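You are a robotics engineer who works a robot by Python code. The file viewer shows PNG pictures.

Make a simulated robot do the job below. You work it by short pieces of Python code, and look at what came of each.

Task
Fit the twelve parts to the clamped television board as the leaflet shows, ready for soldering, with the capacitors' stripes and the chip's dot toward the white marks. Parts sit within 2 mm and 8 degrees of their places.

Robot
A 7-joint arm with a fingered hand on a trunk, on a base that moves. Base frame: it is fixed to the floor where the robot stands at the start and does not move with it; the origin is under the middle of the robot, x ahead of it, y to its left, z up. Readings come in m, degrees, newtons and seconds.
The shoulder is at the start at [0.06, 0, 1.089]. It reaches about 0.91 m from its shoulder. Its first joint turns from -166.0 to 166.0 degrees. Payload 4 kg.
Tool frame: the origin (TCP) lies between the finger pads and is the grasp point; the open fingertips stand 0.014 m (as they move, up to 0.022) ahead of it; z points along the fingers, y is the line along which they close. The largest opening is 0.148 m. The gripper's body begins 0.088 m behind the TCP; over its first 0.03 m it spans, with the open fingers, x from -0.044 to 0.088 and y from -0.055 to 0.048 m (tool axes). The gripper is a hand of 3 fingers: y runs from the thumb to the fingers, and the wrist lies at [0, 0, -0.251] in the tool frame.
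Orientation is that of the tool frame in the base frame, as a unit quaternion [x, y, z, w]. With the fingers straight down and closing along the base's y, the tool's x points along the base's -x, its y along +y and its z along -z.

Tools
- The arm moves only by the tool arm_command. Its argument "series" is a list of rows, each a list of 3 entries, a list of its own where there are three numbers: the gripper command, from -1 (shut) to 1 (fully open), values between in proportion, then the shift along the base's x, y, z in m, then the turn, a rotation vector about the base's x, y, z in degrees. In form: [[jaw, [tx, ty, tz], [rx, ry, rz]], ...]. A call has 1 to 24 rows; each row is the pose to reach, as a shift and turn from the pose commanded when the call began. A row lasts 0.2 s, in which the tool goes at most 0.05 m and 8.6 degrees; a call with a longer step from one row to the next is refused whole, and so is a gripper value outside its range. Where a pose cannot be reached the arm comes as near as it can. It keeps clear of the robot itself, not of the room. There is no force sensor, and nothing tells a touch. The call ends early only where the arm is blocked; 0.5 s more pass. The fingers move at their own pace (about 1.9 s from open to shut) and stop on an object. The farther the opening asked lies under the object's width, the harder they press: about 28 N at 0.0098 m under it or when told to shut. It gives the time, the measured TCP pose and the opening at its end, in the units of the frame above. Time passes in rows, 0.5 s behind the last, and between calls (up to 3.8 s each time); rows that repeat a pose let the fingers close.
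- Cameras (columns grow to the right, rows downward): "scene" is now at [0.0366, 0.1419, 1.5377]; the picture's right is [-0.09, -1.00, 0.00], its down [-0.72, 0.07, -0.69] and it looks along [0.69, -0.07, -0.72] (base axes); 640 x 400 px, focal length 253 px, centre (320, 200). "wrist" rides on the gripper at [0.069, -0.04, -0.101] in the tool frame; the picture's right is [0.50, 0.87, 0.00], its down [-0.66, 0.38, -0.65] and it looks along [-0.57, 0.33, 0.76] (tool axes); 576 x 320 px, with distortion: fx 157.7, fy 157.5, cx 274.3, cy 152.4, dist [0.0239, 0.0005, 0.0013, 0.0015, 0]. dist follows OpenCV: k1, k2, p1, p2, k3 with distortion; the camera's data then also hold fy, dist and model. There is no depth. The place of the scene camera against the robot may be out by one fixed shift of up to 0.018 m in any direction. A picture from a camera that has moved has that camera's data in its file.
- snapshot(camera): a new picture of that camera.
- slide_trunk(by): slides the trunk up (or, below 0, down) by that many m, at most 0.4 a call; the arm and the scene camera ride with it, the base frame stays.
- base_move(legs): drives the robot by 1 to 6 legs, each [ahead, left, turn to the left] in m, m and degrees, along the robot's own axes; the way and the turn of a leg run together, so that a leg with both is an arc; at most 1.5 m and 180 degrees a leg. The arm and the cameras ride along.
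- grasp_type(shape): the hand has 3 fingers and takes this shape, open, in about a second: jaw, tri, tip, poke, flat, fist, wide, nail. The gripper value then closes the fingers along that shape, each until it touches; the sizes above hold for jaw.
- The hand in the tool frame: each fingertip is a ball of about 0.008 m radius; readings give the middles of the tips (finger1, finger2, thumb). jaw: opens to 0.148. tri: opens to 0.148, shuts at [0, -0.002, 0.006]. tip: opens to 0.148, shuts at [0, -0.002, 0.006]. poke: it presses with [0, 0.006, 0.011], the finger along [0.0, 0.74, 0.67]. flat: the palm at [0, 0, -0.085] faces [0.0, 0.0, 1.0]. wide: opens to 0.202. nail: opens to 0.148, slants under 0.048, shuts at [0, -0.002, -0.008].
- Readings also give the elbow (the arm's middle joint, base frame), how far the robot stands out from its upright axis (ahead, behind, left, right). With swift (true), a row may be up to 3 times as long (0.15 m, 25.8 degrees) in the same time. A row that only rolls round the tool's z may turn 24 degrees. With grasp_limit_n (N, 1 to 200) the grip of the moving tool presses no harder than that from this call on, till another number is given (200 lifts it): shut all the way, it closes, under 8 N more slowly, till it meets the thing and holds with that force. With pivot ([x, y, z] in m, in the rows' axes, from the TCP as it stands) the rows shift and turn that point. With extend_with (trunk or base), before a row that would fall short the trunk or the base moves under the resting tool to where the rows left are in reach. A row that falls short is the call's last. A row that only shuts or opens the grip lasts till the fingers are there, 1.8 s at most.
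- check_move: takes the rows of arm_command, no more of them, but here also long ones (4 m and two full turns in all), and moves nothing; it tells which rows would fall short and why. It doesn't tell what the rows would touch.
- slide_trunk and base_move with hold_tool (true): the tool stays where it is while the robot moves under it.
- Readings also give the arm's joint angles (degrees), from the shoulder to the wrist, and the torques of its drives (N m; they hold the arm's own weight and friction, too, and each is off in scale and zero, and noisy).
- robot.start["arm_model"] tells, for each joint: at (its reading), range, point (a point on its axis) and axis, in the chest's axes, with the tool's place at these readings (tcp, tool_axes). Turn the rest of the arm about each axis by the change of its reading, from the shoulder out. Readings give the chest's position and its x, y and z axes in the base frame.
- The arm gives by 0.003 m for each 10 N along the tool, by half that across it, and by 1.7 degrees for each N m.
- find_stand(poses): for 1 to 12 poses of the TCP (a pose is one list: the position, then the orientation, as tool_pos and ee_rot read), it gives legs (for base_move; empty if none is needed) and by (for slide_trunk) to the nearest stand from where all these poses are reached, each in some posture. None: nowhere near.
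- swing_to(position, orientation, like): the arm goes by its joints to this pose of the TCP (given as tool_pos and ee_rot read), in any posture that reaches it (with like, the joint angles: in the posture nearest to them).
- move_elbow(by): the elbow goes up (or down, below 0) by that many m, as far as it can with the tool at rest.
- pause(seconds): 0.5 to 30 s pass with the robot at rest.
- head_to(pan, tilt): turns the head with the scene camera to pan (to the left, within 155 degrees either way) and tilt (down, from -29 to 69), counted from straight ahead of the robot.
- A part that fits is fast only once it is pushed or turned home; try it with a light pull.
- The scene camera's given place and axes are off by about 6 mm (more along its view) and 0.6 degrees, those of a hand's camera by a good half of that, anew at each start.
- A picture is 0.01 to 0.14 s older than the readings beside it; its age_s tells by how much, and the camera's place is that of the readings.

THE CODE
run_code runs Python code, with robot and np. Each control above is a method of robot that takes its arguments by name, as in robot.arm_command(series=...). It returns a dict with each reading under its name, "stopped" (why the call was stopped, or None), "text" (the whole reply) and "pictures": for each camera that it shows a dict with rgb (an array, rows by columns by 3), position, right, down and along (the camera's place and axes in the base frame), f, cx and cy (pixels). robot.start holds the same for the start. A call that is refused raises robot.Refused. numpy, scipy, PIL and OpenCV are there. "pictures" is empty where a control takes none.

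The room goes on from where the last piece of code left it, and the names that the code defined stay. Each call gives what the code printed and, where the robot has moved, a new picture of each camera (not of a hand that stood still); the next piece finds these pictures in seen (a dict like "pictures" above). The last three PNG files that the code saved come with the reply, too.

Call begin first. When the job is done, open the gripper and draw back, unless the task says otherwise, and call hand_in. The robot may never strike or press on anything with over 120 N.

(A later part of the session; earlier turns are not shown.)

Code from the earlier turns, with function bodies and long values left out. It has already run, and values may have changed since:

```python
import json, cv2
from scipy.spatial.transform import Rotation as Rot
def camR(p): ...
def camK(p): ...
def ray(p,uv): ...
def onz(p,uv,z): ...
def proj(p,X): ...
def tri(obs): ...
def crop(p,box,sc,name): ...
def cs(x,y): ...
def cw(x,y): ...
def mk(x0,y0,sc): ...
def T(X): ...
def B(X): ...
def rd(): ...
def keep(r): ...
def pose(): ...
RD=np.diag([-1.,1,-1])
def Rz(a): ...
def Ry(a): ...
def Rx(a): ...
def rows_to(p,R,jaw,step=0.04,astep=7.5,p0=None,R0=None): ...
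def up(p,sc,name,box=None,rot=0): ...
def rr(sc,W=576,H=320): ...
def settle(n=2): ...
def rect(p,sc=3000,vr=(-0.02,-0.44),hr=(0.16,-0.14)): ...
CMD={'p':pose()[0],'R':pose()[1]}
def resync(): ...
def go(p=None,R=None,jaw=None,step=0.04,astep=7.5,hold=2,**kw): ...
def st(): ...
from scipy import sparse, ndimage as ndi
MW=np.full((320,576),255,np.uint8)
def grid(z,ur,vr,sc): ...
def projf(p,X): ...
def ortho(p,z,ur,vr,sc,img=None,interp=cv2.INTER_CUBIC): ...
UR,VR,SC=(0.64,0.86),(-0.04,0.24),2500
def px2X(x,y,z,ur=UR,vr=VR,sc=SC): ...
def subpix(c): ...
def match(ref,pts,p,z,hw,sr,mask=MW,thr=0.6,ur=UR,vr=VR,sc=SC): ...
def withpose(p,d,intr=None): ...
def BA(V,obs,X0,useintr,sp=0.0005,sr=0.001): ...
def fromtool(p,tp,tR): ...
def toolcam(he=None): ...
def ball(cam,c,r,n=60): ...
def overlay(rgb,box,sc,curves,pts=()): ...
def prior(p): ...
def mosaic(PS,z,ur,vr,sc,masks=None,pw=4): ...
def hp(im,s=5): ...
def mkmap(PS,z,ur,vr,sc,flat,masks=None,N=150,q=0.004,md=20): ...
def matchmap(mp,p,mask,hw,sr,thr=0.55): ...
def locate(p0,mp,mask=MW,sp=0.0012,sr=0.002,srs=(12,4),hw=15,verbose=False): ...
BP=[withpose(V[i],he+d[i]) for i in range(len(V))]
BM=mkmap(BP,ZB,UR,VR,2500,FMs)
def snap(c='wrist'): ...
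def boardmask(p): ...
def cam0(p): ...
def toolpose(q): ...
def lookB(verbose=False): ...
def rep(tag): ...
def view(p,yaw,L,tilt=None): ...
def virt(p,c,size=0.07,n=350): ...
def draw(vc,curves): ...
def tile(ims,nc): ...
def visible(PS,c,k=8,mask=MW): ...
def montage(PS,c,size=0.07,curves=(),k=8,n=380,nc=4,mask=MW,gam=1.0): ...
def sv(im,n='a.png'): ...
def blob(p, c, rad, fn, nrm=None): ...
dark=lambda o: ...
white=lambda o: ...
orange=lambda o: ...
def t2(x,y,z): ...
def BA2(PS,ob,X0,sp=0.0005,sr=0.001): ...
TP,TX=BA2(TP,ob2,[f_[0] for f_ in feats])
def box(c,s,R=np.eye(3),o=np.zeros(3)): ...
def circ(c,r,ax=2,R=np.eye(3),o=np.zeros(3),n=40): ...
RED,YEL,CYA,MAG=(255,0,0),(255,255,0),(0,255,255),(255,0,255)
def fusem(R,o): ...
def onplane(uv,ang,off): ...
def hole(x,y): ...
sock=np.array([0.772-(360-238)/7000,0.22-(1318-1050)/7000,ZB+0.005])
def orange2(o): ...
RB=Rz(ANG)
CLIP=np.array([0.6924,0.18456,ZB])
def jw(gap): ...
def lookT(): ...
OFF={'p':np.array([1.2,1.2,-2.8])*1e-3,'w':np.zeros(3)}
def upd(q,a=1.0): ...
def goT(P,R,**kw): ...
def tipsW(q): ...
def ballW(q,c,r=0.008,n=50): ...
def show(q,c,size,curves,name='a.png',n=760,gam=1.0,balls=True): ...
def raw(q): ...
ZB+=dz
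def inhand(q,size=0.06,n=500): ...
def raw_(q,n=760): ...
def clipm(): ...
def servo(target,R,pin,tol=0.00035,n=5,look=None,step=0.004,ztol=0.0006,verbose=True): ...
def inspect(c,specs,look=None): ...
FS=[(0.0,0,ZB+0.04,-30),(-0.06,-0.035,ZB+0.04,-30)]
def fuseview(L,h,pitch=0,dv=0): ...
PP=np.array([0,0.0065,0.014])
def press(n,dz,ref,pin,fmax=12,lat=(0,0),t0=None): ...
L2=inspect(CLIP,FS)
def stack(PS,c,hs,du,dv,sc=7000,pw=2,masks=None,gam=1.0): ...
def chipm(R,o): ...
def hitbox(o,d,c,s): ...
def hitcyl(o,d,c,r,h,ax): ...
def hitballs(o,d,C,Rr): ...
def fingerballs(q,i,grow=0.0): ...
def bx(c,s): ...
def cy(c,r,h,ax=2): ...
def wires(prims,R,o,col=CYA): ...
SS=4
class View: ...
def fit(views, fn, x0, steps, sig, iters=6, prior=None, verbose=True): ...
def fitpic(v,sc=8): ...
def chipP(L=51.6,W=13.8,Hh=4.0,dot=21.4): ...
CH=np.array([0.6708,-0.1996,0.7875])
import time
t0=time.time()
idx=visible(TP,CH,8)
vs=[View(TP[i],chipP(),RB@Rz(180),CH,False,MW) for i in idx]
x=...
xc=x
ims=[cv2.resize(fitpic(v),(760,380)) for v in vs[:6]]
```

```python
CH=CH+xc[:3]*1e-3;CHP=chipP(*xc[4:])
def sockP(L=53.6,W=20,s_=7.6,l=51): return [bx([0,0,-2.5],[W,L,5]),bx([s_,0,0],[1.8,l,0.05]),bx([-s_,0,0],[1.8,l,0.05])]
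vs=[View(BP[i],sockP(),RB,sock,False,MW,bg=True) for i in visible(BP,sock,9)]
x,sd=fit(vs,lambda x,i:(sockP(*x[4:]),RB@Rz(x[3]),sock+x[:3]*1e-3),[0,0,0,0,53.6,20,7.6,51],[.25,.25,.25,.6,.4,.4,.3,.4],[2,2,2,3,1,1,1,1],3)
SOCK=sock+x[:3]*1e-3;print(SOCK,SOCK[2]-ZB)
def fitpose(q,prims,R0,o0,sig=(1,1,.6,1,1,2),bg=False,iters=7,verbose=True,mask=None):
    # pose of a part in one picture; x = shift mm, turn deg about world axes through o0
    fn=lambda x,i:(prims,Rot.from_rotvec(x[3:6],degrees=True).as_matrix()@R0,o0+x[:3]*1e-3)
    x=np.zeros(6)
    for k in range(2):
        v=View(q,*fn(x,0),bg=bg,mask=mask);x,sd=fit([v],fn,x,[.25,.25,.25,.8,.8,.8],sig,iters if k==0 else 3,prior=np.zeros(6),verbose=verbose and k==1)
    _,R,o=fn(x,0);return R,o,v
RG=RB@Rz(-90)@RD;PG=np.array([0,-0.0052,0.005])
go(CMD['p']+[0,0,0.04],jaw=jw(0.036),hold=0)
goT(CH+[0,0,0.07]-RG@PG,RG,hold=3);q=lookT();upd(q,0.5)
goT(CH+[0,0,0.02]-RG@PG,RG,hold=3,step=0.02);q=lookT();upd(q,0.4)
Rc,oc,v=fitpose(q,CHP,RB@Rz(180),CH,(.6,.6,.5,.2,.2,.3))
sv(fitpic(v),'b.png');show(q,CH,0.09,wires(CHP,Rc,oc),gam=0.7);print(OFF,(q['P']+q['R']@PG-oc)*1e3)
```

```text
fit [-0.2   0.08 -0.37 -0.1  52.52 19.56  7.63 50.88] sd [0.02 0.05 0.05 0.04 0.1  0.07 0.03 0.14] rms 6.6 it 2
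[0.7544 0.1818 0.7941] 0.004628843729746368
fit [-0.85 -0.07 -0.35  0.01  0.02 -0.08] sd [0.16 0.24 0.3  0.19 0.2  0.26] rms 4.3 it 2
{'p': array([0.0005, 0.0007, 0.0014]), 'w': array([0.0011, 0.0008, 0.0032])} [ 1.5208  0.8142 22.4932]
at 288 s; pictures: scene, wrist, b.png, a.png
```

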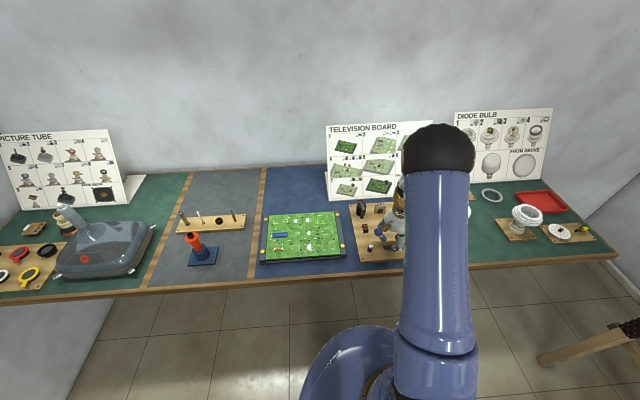

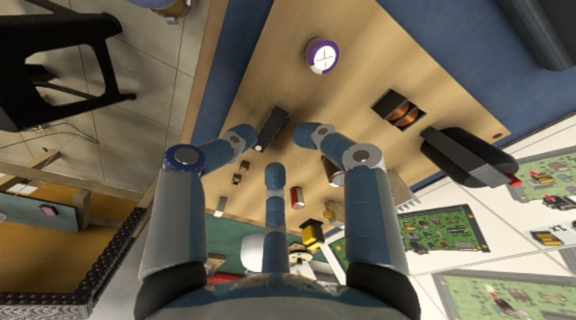

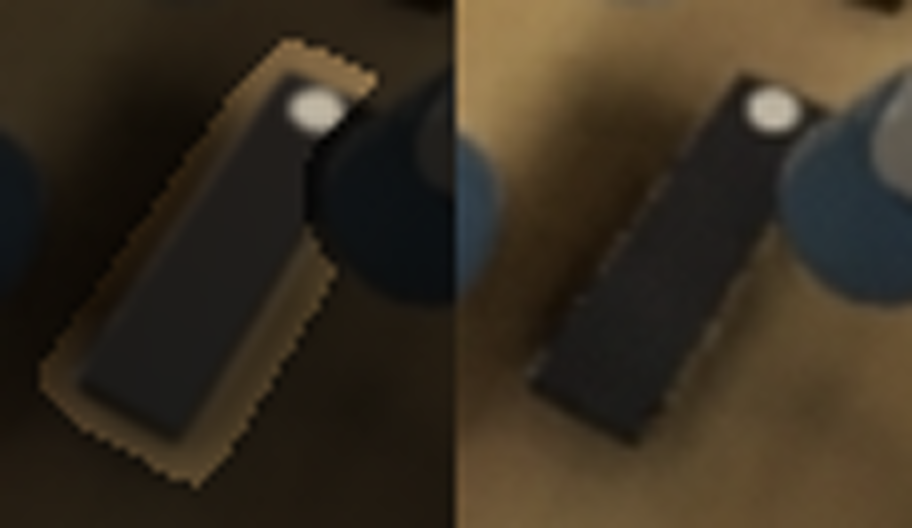

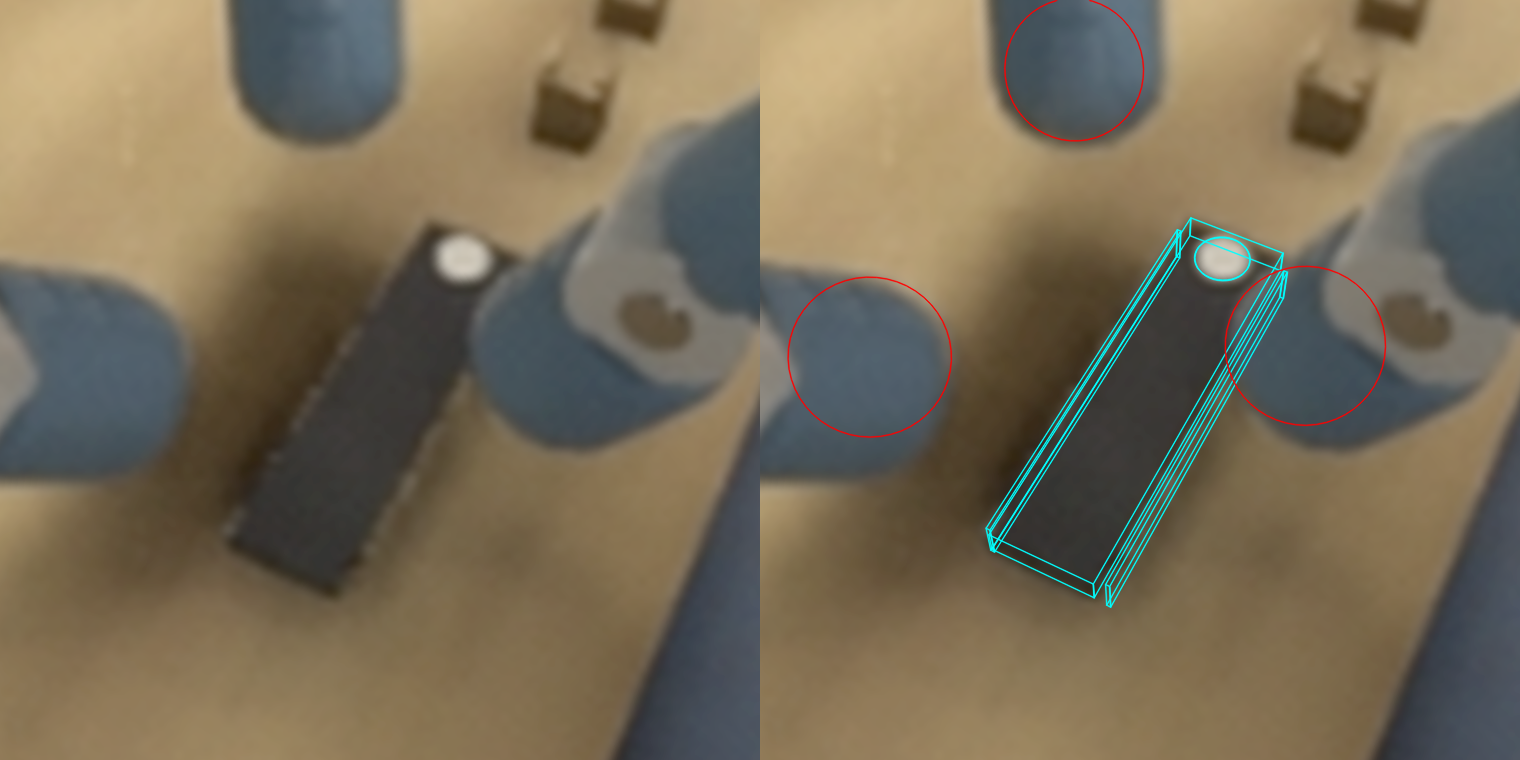

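```python
def lookP(prims,R,o,verbose=False):
    def f():
        q=lookT();Rc,oc,v=fitpose(q,prims,R,o,(.6,.6,.5,.15,.15,.3),iters=4,verbose=verbose);q['position']=q['position']-(oc-o);q['P']=q['P']-(oc-o);q['v']=v;q['fit']=(oc-o)*1e3;return q
    return f
lk=lookP(CHP,RB@Rz(180),CH);upd(lk(),0.8)
q=servo(CH+[0,0,0.006],RG,PG,tol=0.0007,ztol=0.001,n=2,look=lk);upd(q,0.5)
q=servo(CH+[0,0,0.0002],RG,PG,tol=0.0007,ztol=0.0004,n=3,look=lk)
def grab(N=5,extra=4):
    go(jaw=-1,hold=1,grasp_limit_n=N)
    for i in range(12):
        g0=rd()['finger_gap'];go(hold=extra)
        if abs(rd()['finger_gap']-g0)<0.0012: break
    print('gap',rd()['finger_gap'],'tips',(np.array(rd()['fingertips'])*1e3).round(1).tolist(),'t',rd()['t'])
HELD={}
def sethold(q,prims,R,o): HELD.update(prims=prims,R=q['R'].T@R,o=q['R'].T@(o-q['P']))
def held(q): return q['R']@HELD['R'],q['P']+q['R']@HELD['o']
def refit(q,sig=(1,1,.7,1.5,1.5,2),bg=False,keep_=True):
    R,o=held(q);R2,o2,v=fitpose(q,HELD['prims'],R,o,sig,bg=bg)
    if keep_: sethold(q,HELD['prims'],R2,o2)
    q['v']=v;print('   in hand',(q['R'].T@(o2-q['P'])*1e3).round(2),'part rpy',Rot.from_matrix(RB.T@R2).as_euler('xyz',degrees=True).round(2));return v
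sethold(q,CHP,RB@Rz(180),CH);print(HELD['o'])
grab(5);q=lookT();v1=refit(q)
go(CMD['p']+[0,0,0.002],step=0.001,hold=3);q=lookT();v2=refit(q);print(q['tips'])
keep(robot.pause(seconds=4));q=lookT();v3=refit(q,keep_=False);print(q['tips'])
sv(np.vstack([cv2.resize(fitpic(v),(900,450)) for v in(v1,v2,v3)]))
```

```text
  err mm [-0.75 -1.69 -0.88] deg [-0.24 -0.06 -0.08] n None tq -16.43 -3.49
  err mm [-0.47  0.14 -0.49] deg [-0.24 -0.13 -0.09] n None tq -15.87 -3.7
  err mm [0.02 0.05 0.27] deg [ 0.39  0.38 -0.07] n None tq -16.16 -3.62
[-0.0001 -0.0052  0.0055]
gap 0.011 tips [[7.2, 6.8, 6.6], [-7.2, 7.3, 6.1], [0.0, -20.5, 6.4]] t 295.0
fit [-1.39 -0.12 -0.03  0.79  0.37 -1.3 ] sd [0.17 0.22 0.27 0.53 0.88 0.44] rms 5.6 it 2
   in hand [-0.19 -6.61  5.51] part rpy [ -0.64  -0.34 178.76]
fit [-0.65  0.3  -0.26  1.1  -0.14  0.35] sd [0.15 0.26 0.3  0.55 0.78 0.39] rms 5.7 it 2
   in hand [ 0.1  -7.25  5.78] part rpy [ -1.65  -0.26 179.15]
[[0.0064, 0.0054, 0.0068], [-0.0066, 0.0056, 0.0059], [0.0, -0.0205, 0.0064]]
fit [-0.17 -0.09 -0.02  0.57 -0.59  0.42] sd [0.16 0.26 0.26 0.54 0.87 0.43] rms 5.4 it 2
   in hand [ 0.01 -7.42  5.8 ] part rpy [ -2.24   0.31 179.57]
[[0.0064, 0.0054, 0.0068], [-0.0066, 0.0056, 0.0059], [0.0, -0.0205, 0.0064]]
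at 300 s; pictures: scene, wrist, a.png
```

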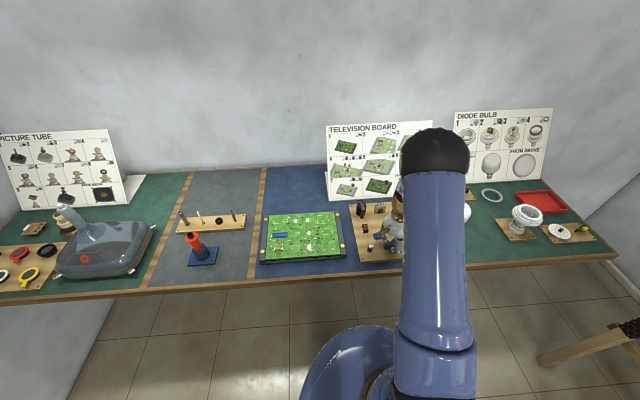

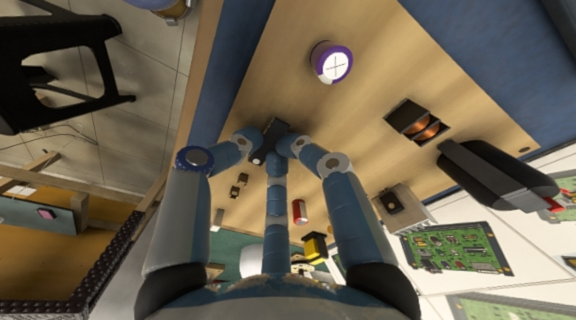

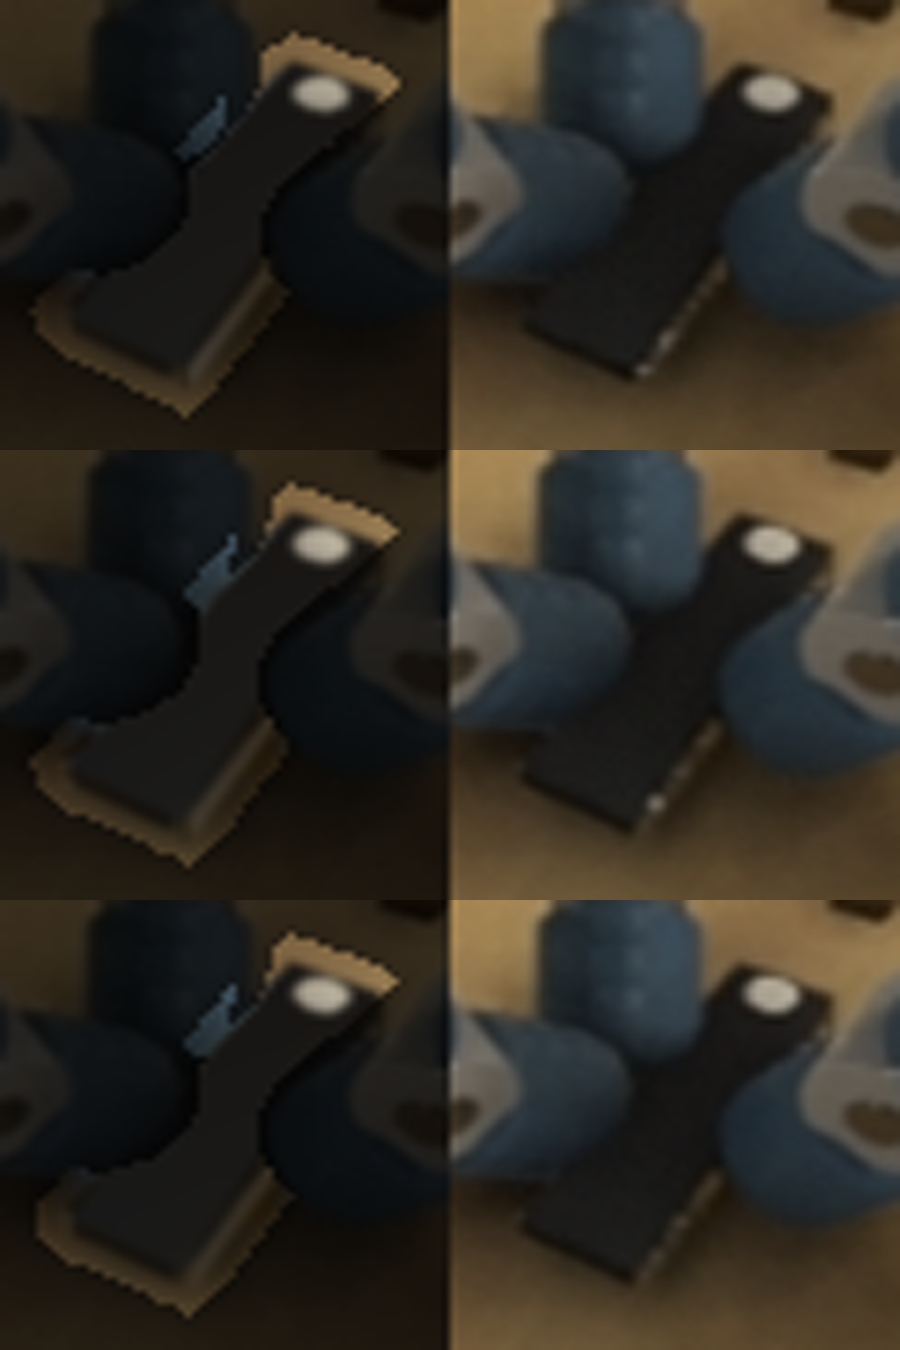

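```python
go(CMD['p']+[0,0,0.012],step=0.004,hold=0);go(CMD['p']+[0,0,0.065],step=0.02,hold=0)
go([0.72,0.0,0.87],RB@Rz(0)@RD,hold=0,step=0.03)
RG2=RB@Rz(90)@RD
goT(SOCK+[0,0,0.035]-RG2@HELD['o'],RG2,hold=4,step=0.03);q=lookB(True);upd(q);st();print(q['tips'])
v=refit(q,bg=True);sv(fitpic(v),'b.png')
show(q,held(q)[1],0.08,wires(CHP,*held(q)),gam=0.6,balls=False);
```

```text
loc n 48 / 48 med 0.11 shift mm [ 0.1  -0.63 -0.22] deg [ 0.07  0.06 -0.03]
t 309.0 p [0.7478 0.1807 0.8333] err mm [ 1.4 -1.2  0.4] rerr [0.29 0.02 0.32] gap 0.0103 q [-10.1, 57.9, 26.9, 72.2, -27.0, 56.1, -138.3]
[[0.006, 0.0039, 0.0058], [-0.0063, 0.0037, 0.0061], [-0.0003, -0.0205, 0.0059]]
fit [ 1.26 -0.88 -0.59 -0.08  0.95  0.09] sd [0.14 0.27 0.3  0.55 0.95 0.39] rms 5.9 it 2
   in hand [ 0.97 -8.53  6.36] part rpy [-1.26  1.28 -0.44]
at 309 s; pictures: scene, wrist, b.png, a.png
```

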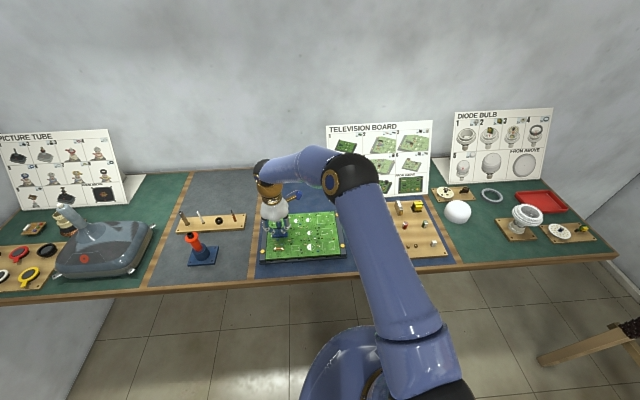

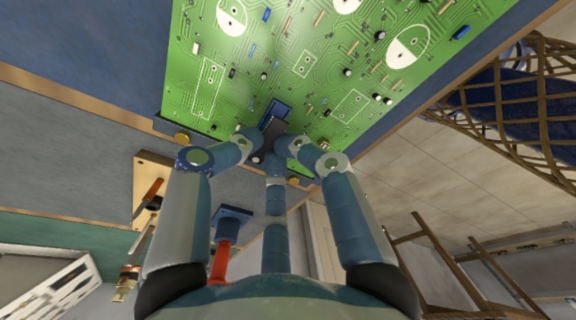

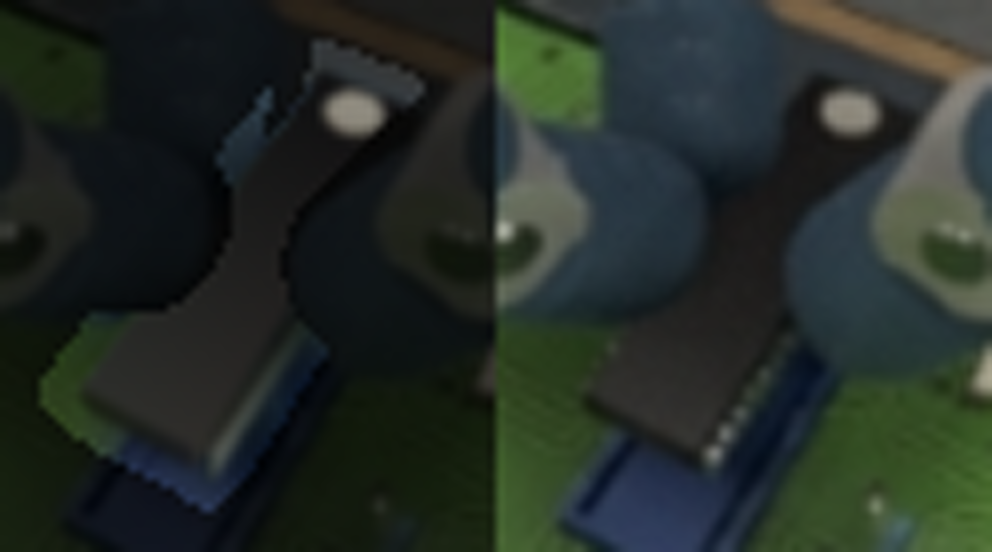

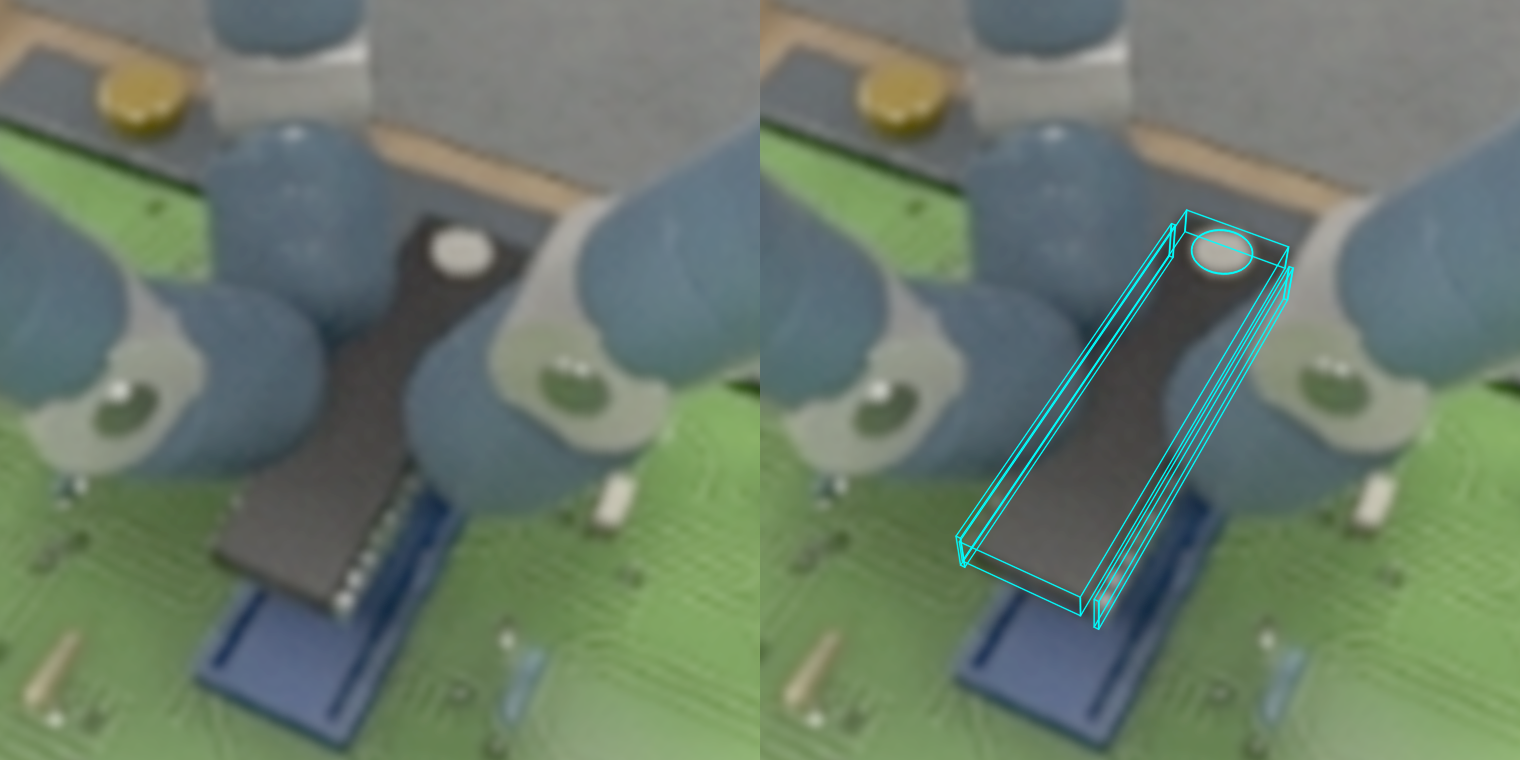

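```python
HELD['o']=np.array([0.0001,-0.008,0.0072])
v=refit(q,(1,.4,1.5,1.5,1.5,2),bg=True)
def place_step(q,Rt,ot,gainR=1.0,tilt=True,step=0.01,hold=3):
    # move so that the held part gets to pose Rt,ot
    R,o=held(q);w=Rot.from_matrix(Rt@R.T).as_rotvec()*gainR
    if not tilt: w[:2]=0
    dR=Rot.from_rotvec(w).as_matrix();Rn=dR@q['R'];Pn=ot-Rn@HELD['o']
    go(CMD['p']+(Pn-q['P']),dR@CMD['R'],step=step,hold=hold)
def err(q,Rt,ot):
    R,o=held(q);e=(o-ot)*1e3;w=Rot.from_matrix(R@Rt.T).as_rotvec(degrees=True);print('  part err mm',e.round(2),'deg',w.round(2),'tq',q['tq'][1],'tips',(np.array(q['tips'])*1e3).round(1).tolist(),'t',rd()['t']);return e,w
place_step(q,RB,SOCK+[0,0,0.011],tilt=False,step=0.012);q=lookB(True)
v=refit(q,(1,.4,1.5,1.5,1.5,2),bg=True);err(q,RB,SOCK);sv(fitpic(v),'b.png')
show(q,held(q)[1],0.07,wires(CHP,*held(q))+wires(sockP()[1:],RB,SOCK,YEL),gam=0.6,balls=False);
```

```text
fit [ 0.33 -0.22 -0.19  0.81 -0.05  0.13] sd [0.21 0.26 0.37 0.69 1.11 0.5 ] rms 5.9 it 2
   in hand [ 0.32 -8.33  7.39] part rpy [-0.45  1.25 -0.3 ]
loc n 36 / 39 med 0.08 shift mm [-0.03 -0.66 -0.27] deg [0.07 0.09 0.02]
fit [ 0.08  0.16 -0.72  1.07  0.16  0.1 ] sd [0.13 0.22 0.29 0.48 1.01 0.32] rms 6.4 it 2
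   in hand [ 0.16 -8.41  8.11] part rpy [ 0.57  1.45 -0.2 ]
  part err mm [-1.51  0.35 10.8 ] deg [ 0.59  1.45 -0.21] tq -19.35 tips [[6.0, 3.9, 5.8], [-6.3, 3.7, 6.1], [-0.3, -20.5, 5.9]] t 310.1
at 310 s; pictures: scene, wrist, b.png, a.png
```

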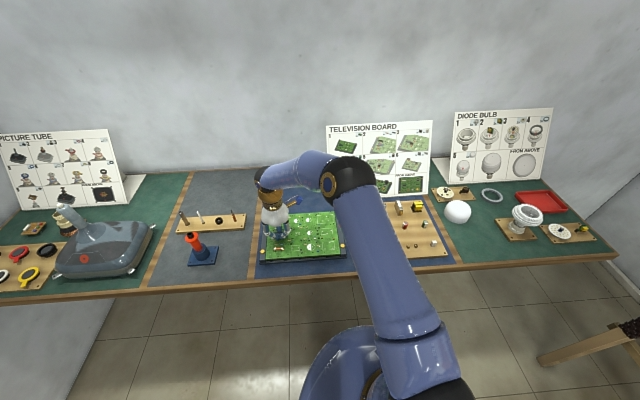

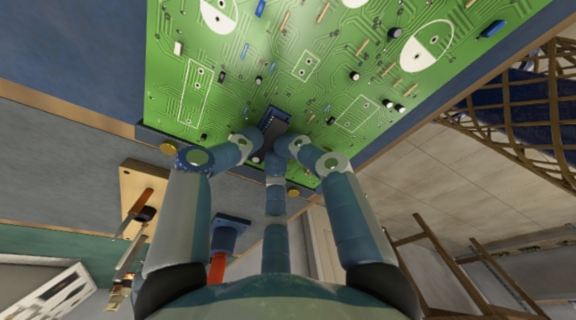

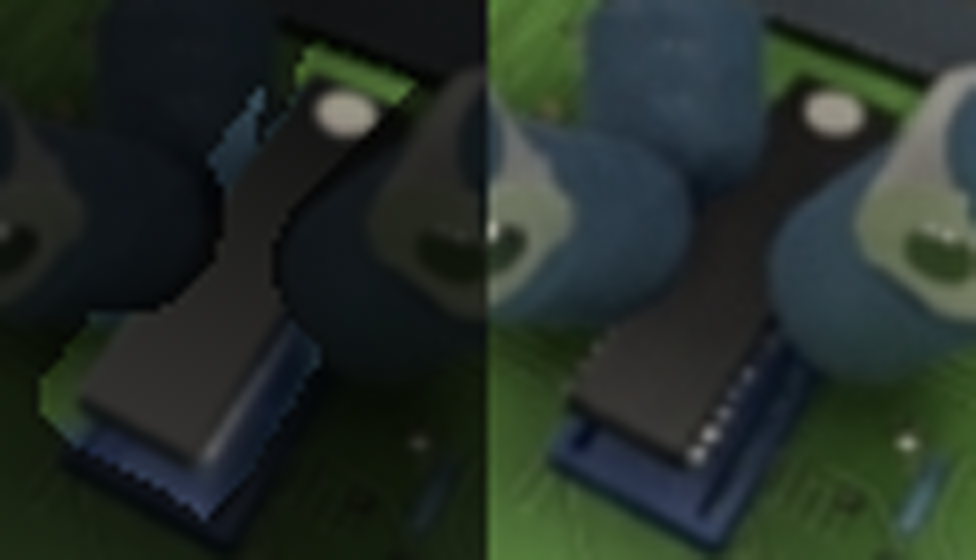

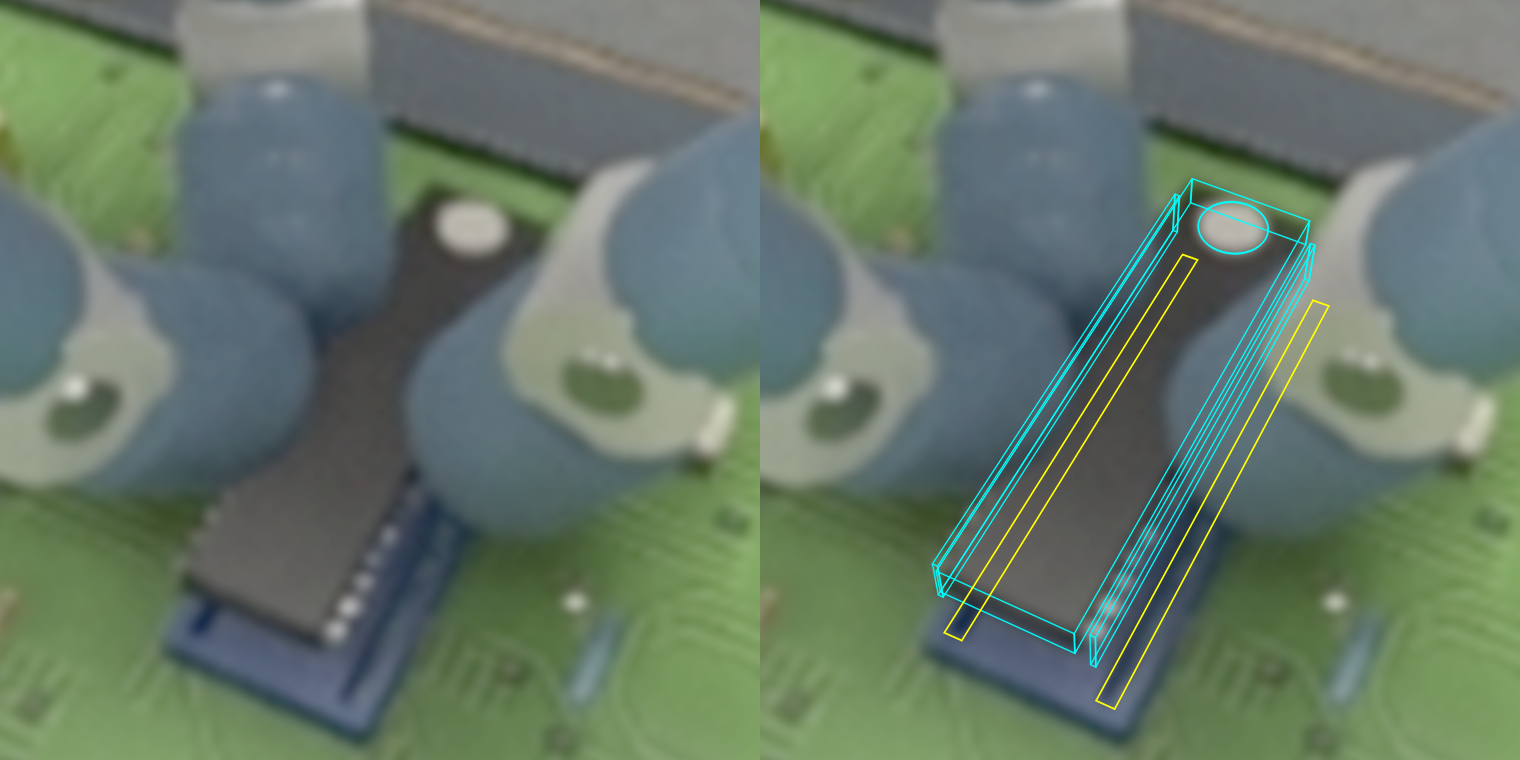

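```python
SG=(.6,.4,.8,1,1,1.5)
for k in range(4):
    place_step(q,RB,SOCK+[0,0,0.0092],tilt=False,hold=2);q=lookB();v=refit(q,SG,bg=True);e,w=err(q,RB,SOCK)
    if abs(e[0])<0.3 and abs(e[1])<0.6: break
for h in(0.0075,0.006):
    place_step(q,RB,SOCK+[0,0,h],tilt=False,hold=2,step=0.001);q=lookB();v=refit(q,SG,bg=True);e,w=err(q,RB,SOCK)
show(q,held(q)[1],0.07,wires(CHP,*held(q))+wires(sockP()[1:],RB,SOCK,YEL),gam=0.6,balls=False);
```

```text
fit [-0.03  0.25 -0.6   0.29  0.01  0.51] sd [0.12 0.19 0.26 0.41 0.74 0.29] rms 6.7 it 2
   in hand [-0.09 -8.38  8.71] part rpy [0.85 1.41 0.79]
  part err mm [ 0.2  -0.23  8.39] deg [0.86 1.41 0.78] tq -19.27 tips [[6.0, 3.9, 5.8], [-6.3, 3.7, 6.1], [-0.3, -20.5, 5.9]] t 310.8
fit [-0.15  0.24 -0.33  0.13 -0.1  -0.12] sd [0.1  0.18 0.22 0.39 0.78 0.29] rms 6.6 it 2
   in hand [-0.32 -8.23  9.04] part rpy [ 1.01  1.34 -0.11]
  part err mm [0.41 0.41 7.71] deg [ 1.03  1.33 -0.12] tq -19.38 tips [[6.0, 3.9, 5.8], [-6.3, 3.7, 6.1], [-0.3, -20.5, 5.9]] t 311.5
fit [ 0.05 -0.4   0.64  1.38 -0.12  0.47] sd [0.12 0.17 0.24 0.4  0.71 0.29] rms 6.9 it 2
   in hand [ 0.07 -8.28  8.39] part rpy [2.35 1.2  0.38]
  part err mm [0.55 0.15 7.06] deg [2.36 1.18 0.35] tq -19.11 tips [[6.0, 3.9, 5.8], [-6.3, 3.7, 6.1], [-0.3, -20.5, 5.9]] t 312.4
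at 312 s; pictures: scene, wrist, a.png
```

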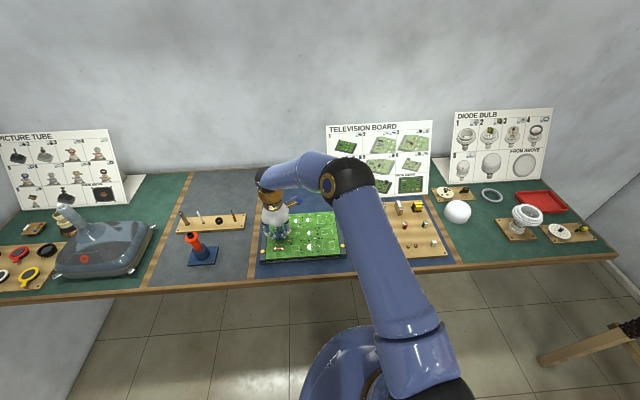

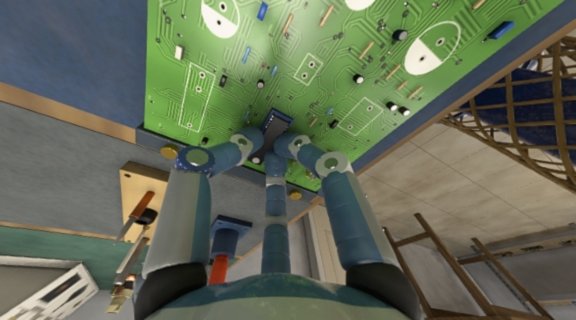

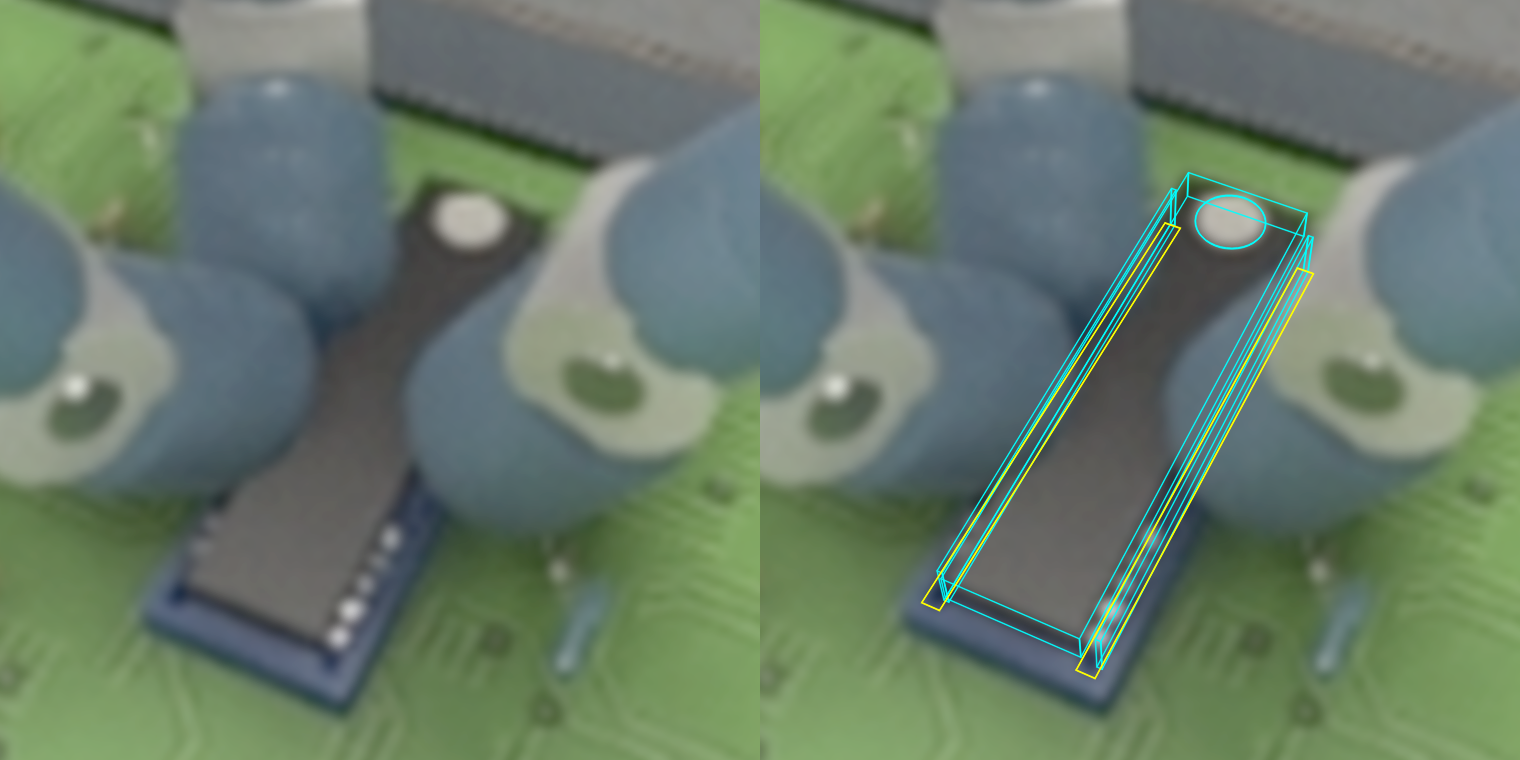

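```python
for d_ in([-0.0006,0,-0.0005],[0,0,-0.0012]):
    go(CMD['p']+d_,hold=2);q=lookB();v=refit(q,(.6,.4,1,2,1,1.5),bg=True);e,w=err(q,RB,SOCK);print('   ball centre over board',(q['P'][2]-0.006-ZB)*1e3)
show(q,held(q)[1],0.07,wires(CHP,*held(q))+wires(sockP()[1:],RB,SOCK,YEL),gam=0.6,balls=False);
```

```text
fit [ 0.26  0.02  0.02  0.76 -0.61 -0.16] sd [0.13 0.17 0.29 0.44 0.84 0.29] rms 6.9 it 1
   in hand [ 0.05 -8.54  8.37] part rpy [3.11 0.53 0.22]
  part err mm [0.3  0.2  6.78] deg [3.12 0.5  0.21] tq -17.38 tips [[6.0, 3.9, 5.8], [-6.3, 3.7, 6.1], [-0.3, -20.5, 5.9]] t 313.1
   ball centre over board 13.805714190478934
fit [ 0.17 -0.09  0.2  -0.03 -0.56 -0.02] sd [0.09 0.15 0.22 0.4  0.68 0.24] rms 6.9 it 2
   in hand [ 0.13 -8.71  8.17] part rpy [ 3.1  -0.06  0.18]
  part err mm [0.16 0.09 6.96] deg [ 3.1  -0.1   0.18] tq -16.86 tips [[6.0, 3.9, 5.8], [-6.3, 3.7, 6.1], [-0.3, -20.5, 5.9]] t 313.8
   ball centre over board 13.777356263203755
at 314 s; pictures: scene, wrist, a.png
```

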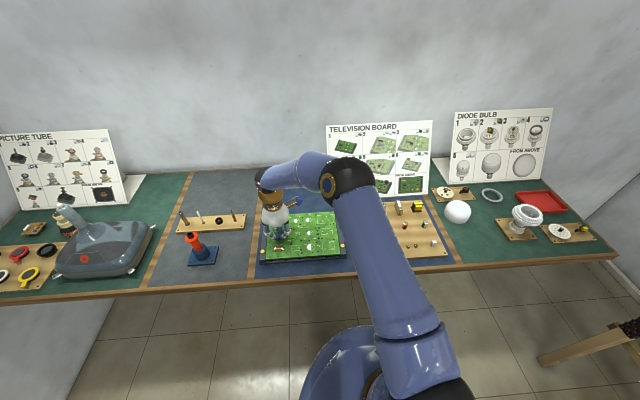

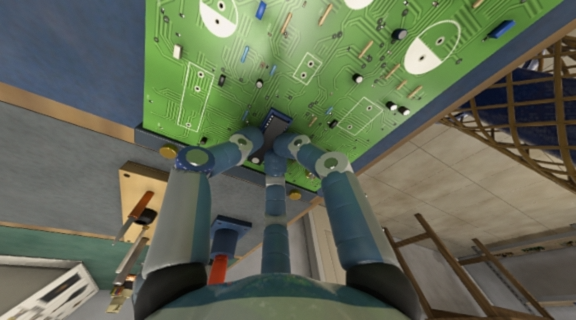

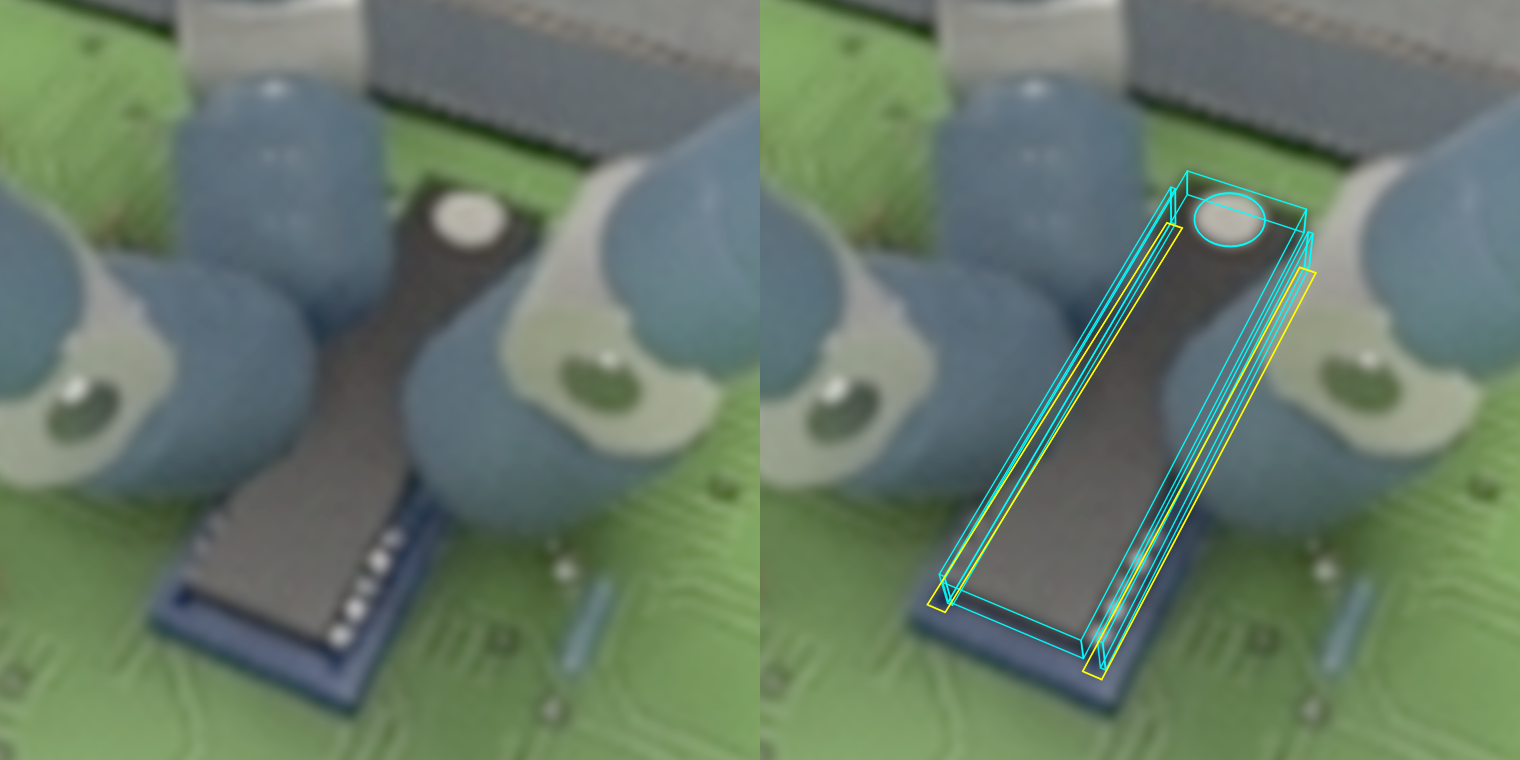

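```python
go(CMD['p']+[0,0,0.001],hold=1)
go(jaw=jw(0.036),hold=3);go(CMD['p']+[0,0,0.035],step=0.008,hold=0);go(jaw=0.6,hold=0)
L=inspect(SOCK,[(0,0,ZB+0.045,90),(0,0,ZB+0.045,30),(-0.01,0,ZB+0.045,-30),(-0.06,-0.035,ZB+0.045,-30)])
def fitmulti(L,prims,R0,o0,sig=(2,2,3,5,5,5),bg=True,iters=6):
    fn=lambda x,i:(prims,Rot.from_rotvec(x[3:6],degrees=True).as_matrix()@R0,o0+x[:3]*1e-3);x=np.zeros(6)
    for k in range(2):
        vs=[View(q,*fn(x,0),bg=bg) for q in L];vs=[v for v in vs if v.ok.sum()>150]
        x,sd=fit(vs,fn,x,[.25,.25,.25,.8,.8,.8],sig,iters if k==0 else 3,prior=np.zeros(6),verbose=k==1)
    return fn(x,0)[1:]
Rc,oc=fitmulti(L,CHP,RB@Rx(3),SOCK+[0,0,0.007]);print((oc-SOCK)*1e3,Rot.from_matrix(RB.T@Rc).as_euler('xyz',degrees=True))
sv(tile([virt(q,SOCK,0.07,600)['rgb'] for q in L],2))
```

```text
fit [-0.1   1.26 -1.52  1.42 -0.54  0.16] sd [0.06 0.06 0.09 0.23 0.44 0.16] rms 7.4 it 2
[-0.1007  1.2556  5.4779] [ 4.4232 -0.525   0.1537]
at 326 s; pictures: scene, wrist, a.png
```

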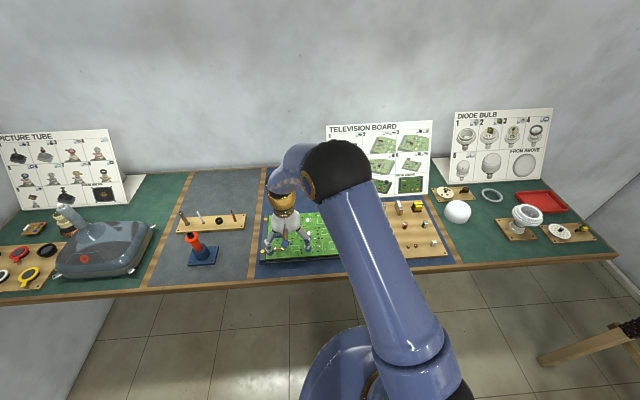

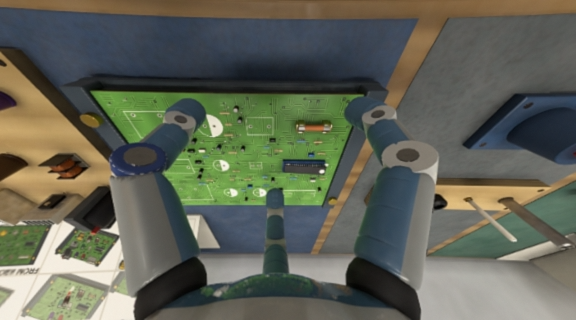

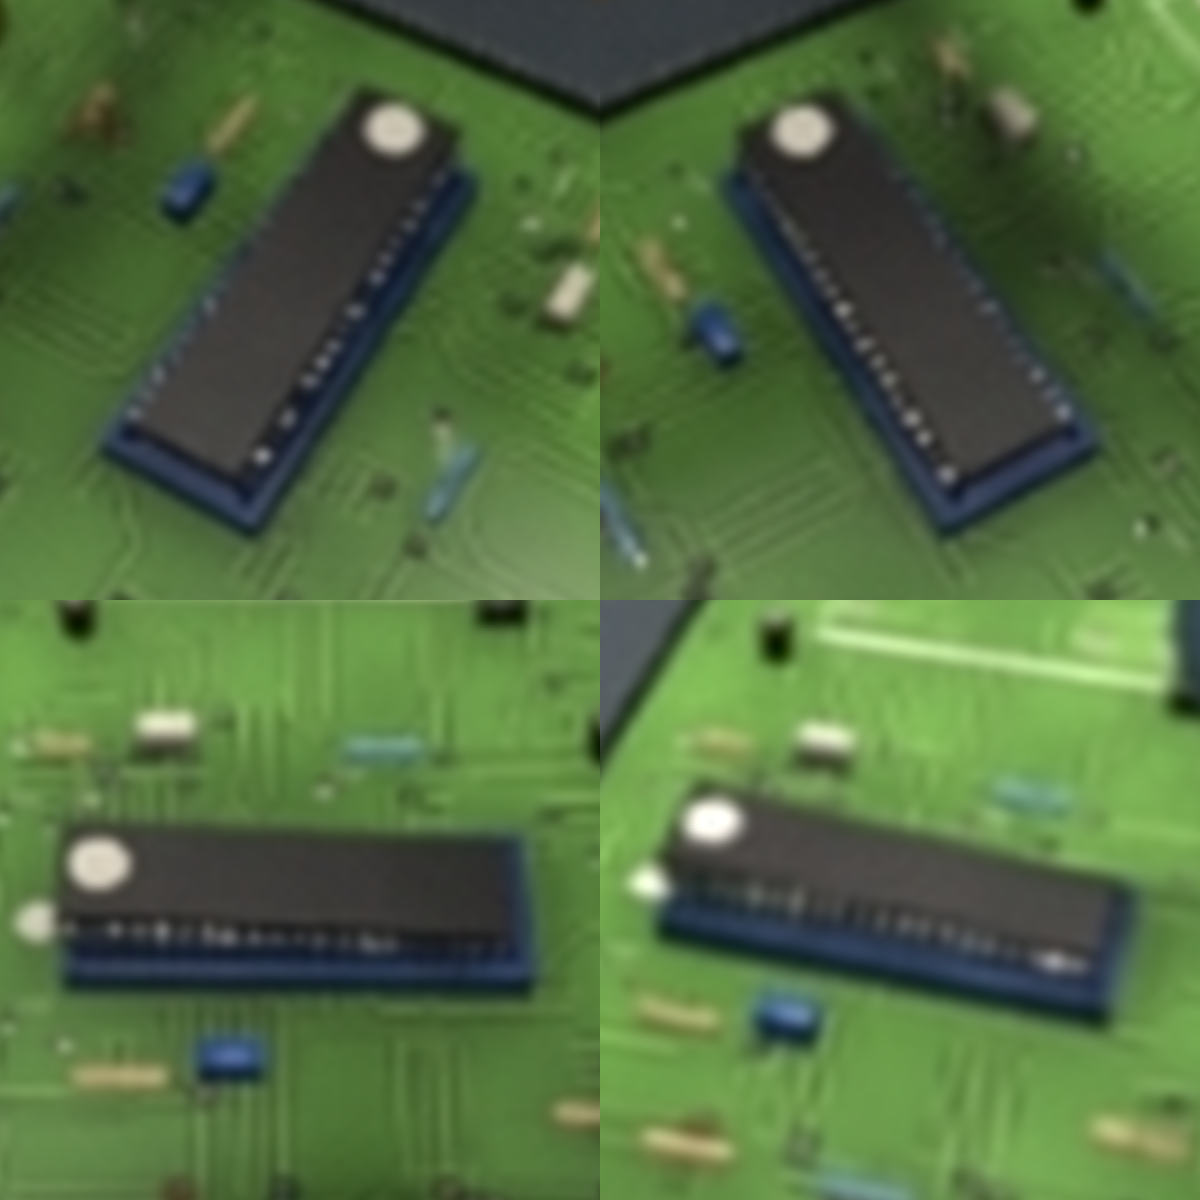

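```python
RP=RB@Rz(90)@RD;PP=np.array([0,0.0095,0.0152])
go(jaw=jw(0.022),hold=0,grasp_limit_n=200)
goT(SOCK+[0,0,0.03]-RP@PP,RP,hold=2);upd(lookB())
q=servo(SOCK+[0,0.001,0.009],RP,PP,tol=0.0008,n=3);t0=q['tq'][1];upd(q)
L=press(4,0.001,SOCK,PP,1.6,t0=t0)
L=press(4,0.0002,SOCK,PP,6,lat=(0,-0.0006),t0=t0)
q=L[-1];R2,o2,v=fitpose(q,CHP,Rc,oc,(.5,1,2,3,1,1),bg=True);print((o2-SOCK)*1e3,Rot.from_matrix(RB.T@R2).as_euler('xyz',degrees=True))
show(q,SOCK,0.08,wires(CHP,RB,SOCK+[0,0,0.0037]),gam=0.6,balls=False);
```

```text
err mm [-0.57 -1.16  0.39] deg [ 0.02  0.02 -0.09] n 45 tq -19.73 -4.56
  err mm [ 0.46 -0.63  0.15] deg [ 0.01 -0.01 -0.12] n 43 tq -19.71 -4.75
  pos [0.64 0.52 8.39] lag [0.2 0.2 0.2] F~ 0.8 tips [[16.9, 9.3, 5.4], [-16.5, 10.3, 5.5], [-0.5, -18.5, 5.7]] n 48
  pos [0.71 0.6  7.04] lag [ 0.3  0.2 -0.1] F~ -0.4 tips [[16.9, 9.3, 5.4], [-16.5, 10.3, 5.5], [-0.5, -18.5, 5.7]] n 47
  pos [0.75 0.88 6.37] lag [0.3 0.5 0.2] F~ 1.5 tips [[16.9, 9.3, 5.4], [-16.5, 10.3, 5.5], [-0.5, -18.5, 5.7]] n 43
  pos [0.63 1.09 6.28] lag [0.2 0.7 1.1] F~ 2.7 tips [[16.9, 9.3, 5.4], [-16.1, 9.6, 5.9], [-0.5, -18.5, 5.7]] n 46
  pos [0.4  0.8  6.11] lag [-0.1  1.   1.2] F~ 4.7 tips [[16.9, 9.3, 5.4], [-16.1, 9.6, 5.9], [-0.5, -18.5, 5.7]] n 43
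  pos [0.34 0.18 6.56] lag [-0.1  1.   1.8] F~ 5.7 tips [[16.9, 9.3, 5.4], [-16.3, 9.1, 5.6], [-0.5, -18.5, 5.7]] n 44
  pos [ 0.58 -0.64  6.56] lag [0.1 0.7 2. ] F~ 4.8 tips [[16.9, 9.3, 5.4], [-16.3, 9.1, 5.6], [-0.5, -18.5, 5.7]] n 43
  pos [ 1.53 -0.77  6.67] lag [1.  1.2 2.3] F~ 5.3 tips [[16.9, 9.3, 5.4], [-16.8, 10.8, 5.8], [-0.5, -18.5, 5.7]] n 47
fit [-0.36 -1.3  -1.56 -9.01 -0.41  0.19] sd [0.25 0.39 0.49 0.84 0.91 0.53] rms 8.2 it 2
[-0.457  -0.0472  3.9176] [-4.5878 -1.0047  0.4666]
at 340 s; pictures: scene, wrist, a.png
```

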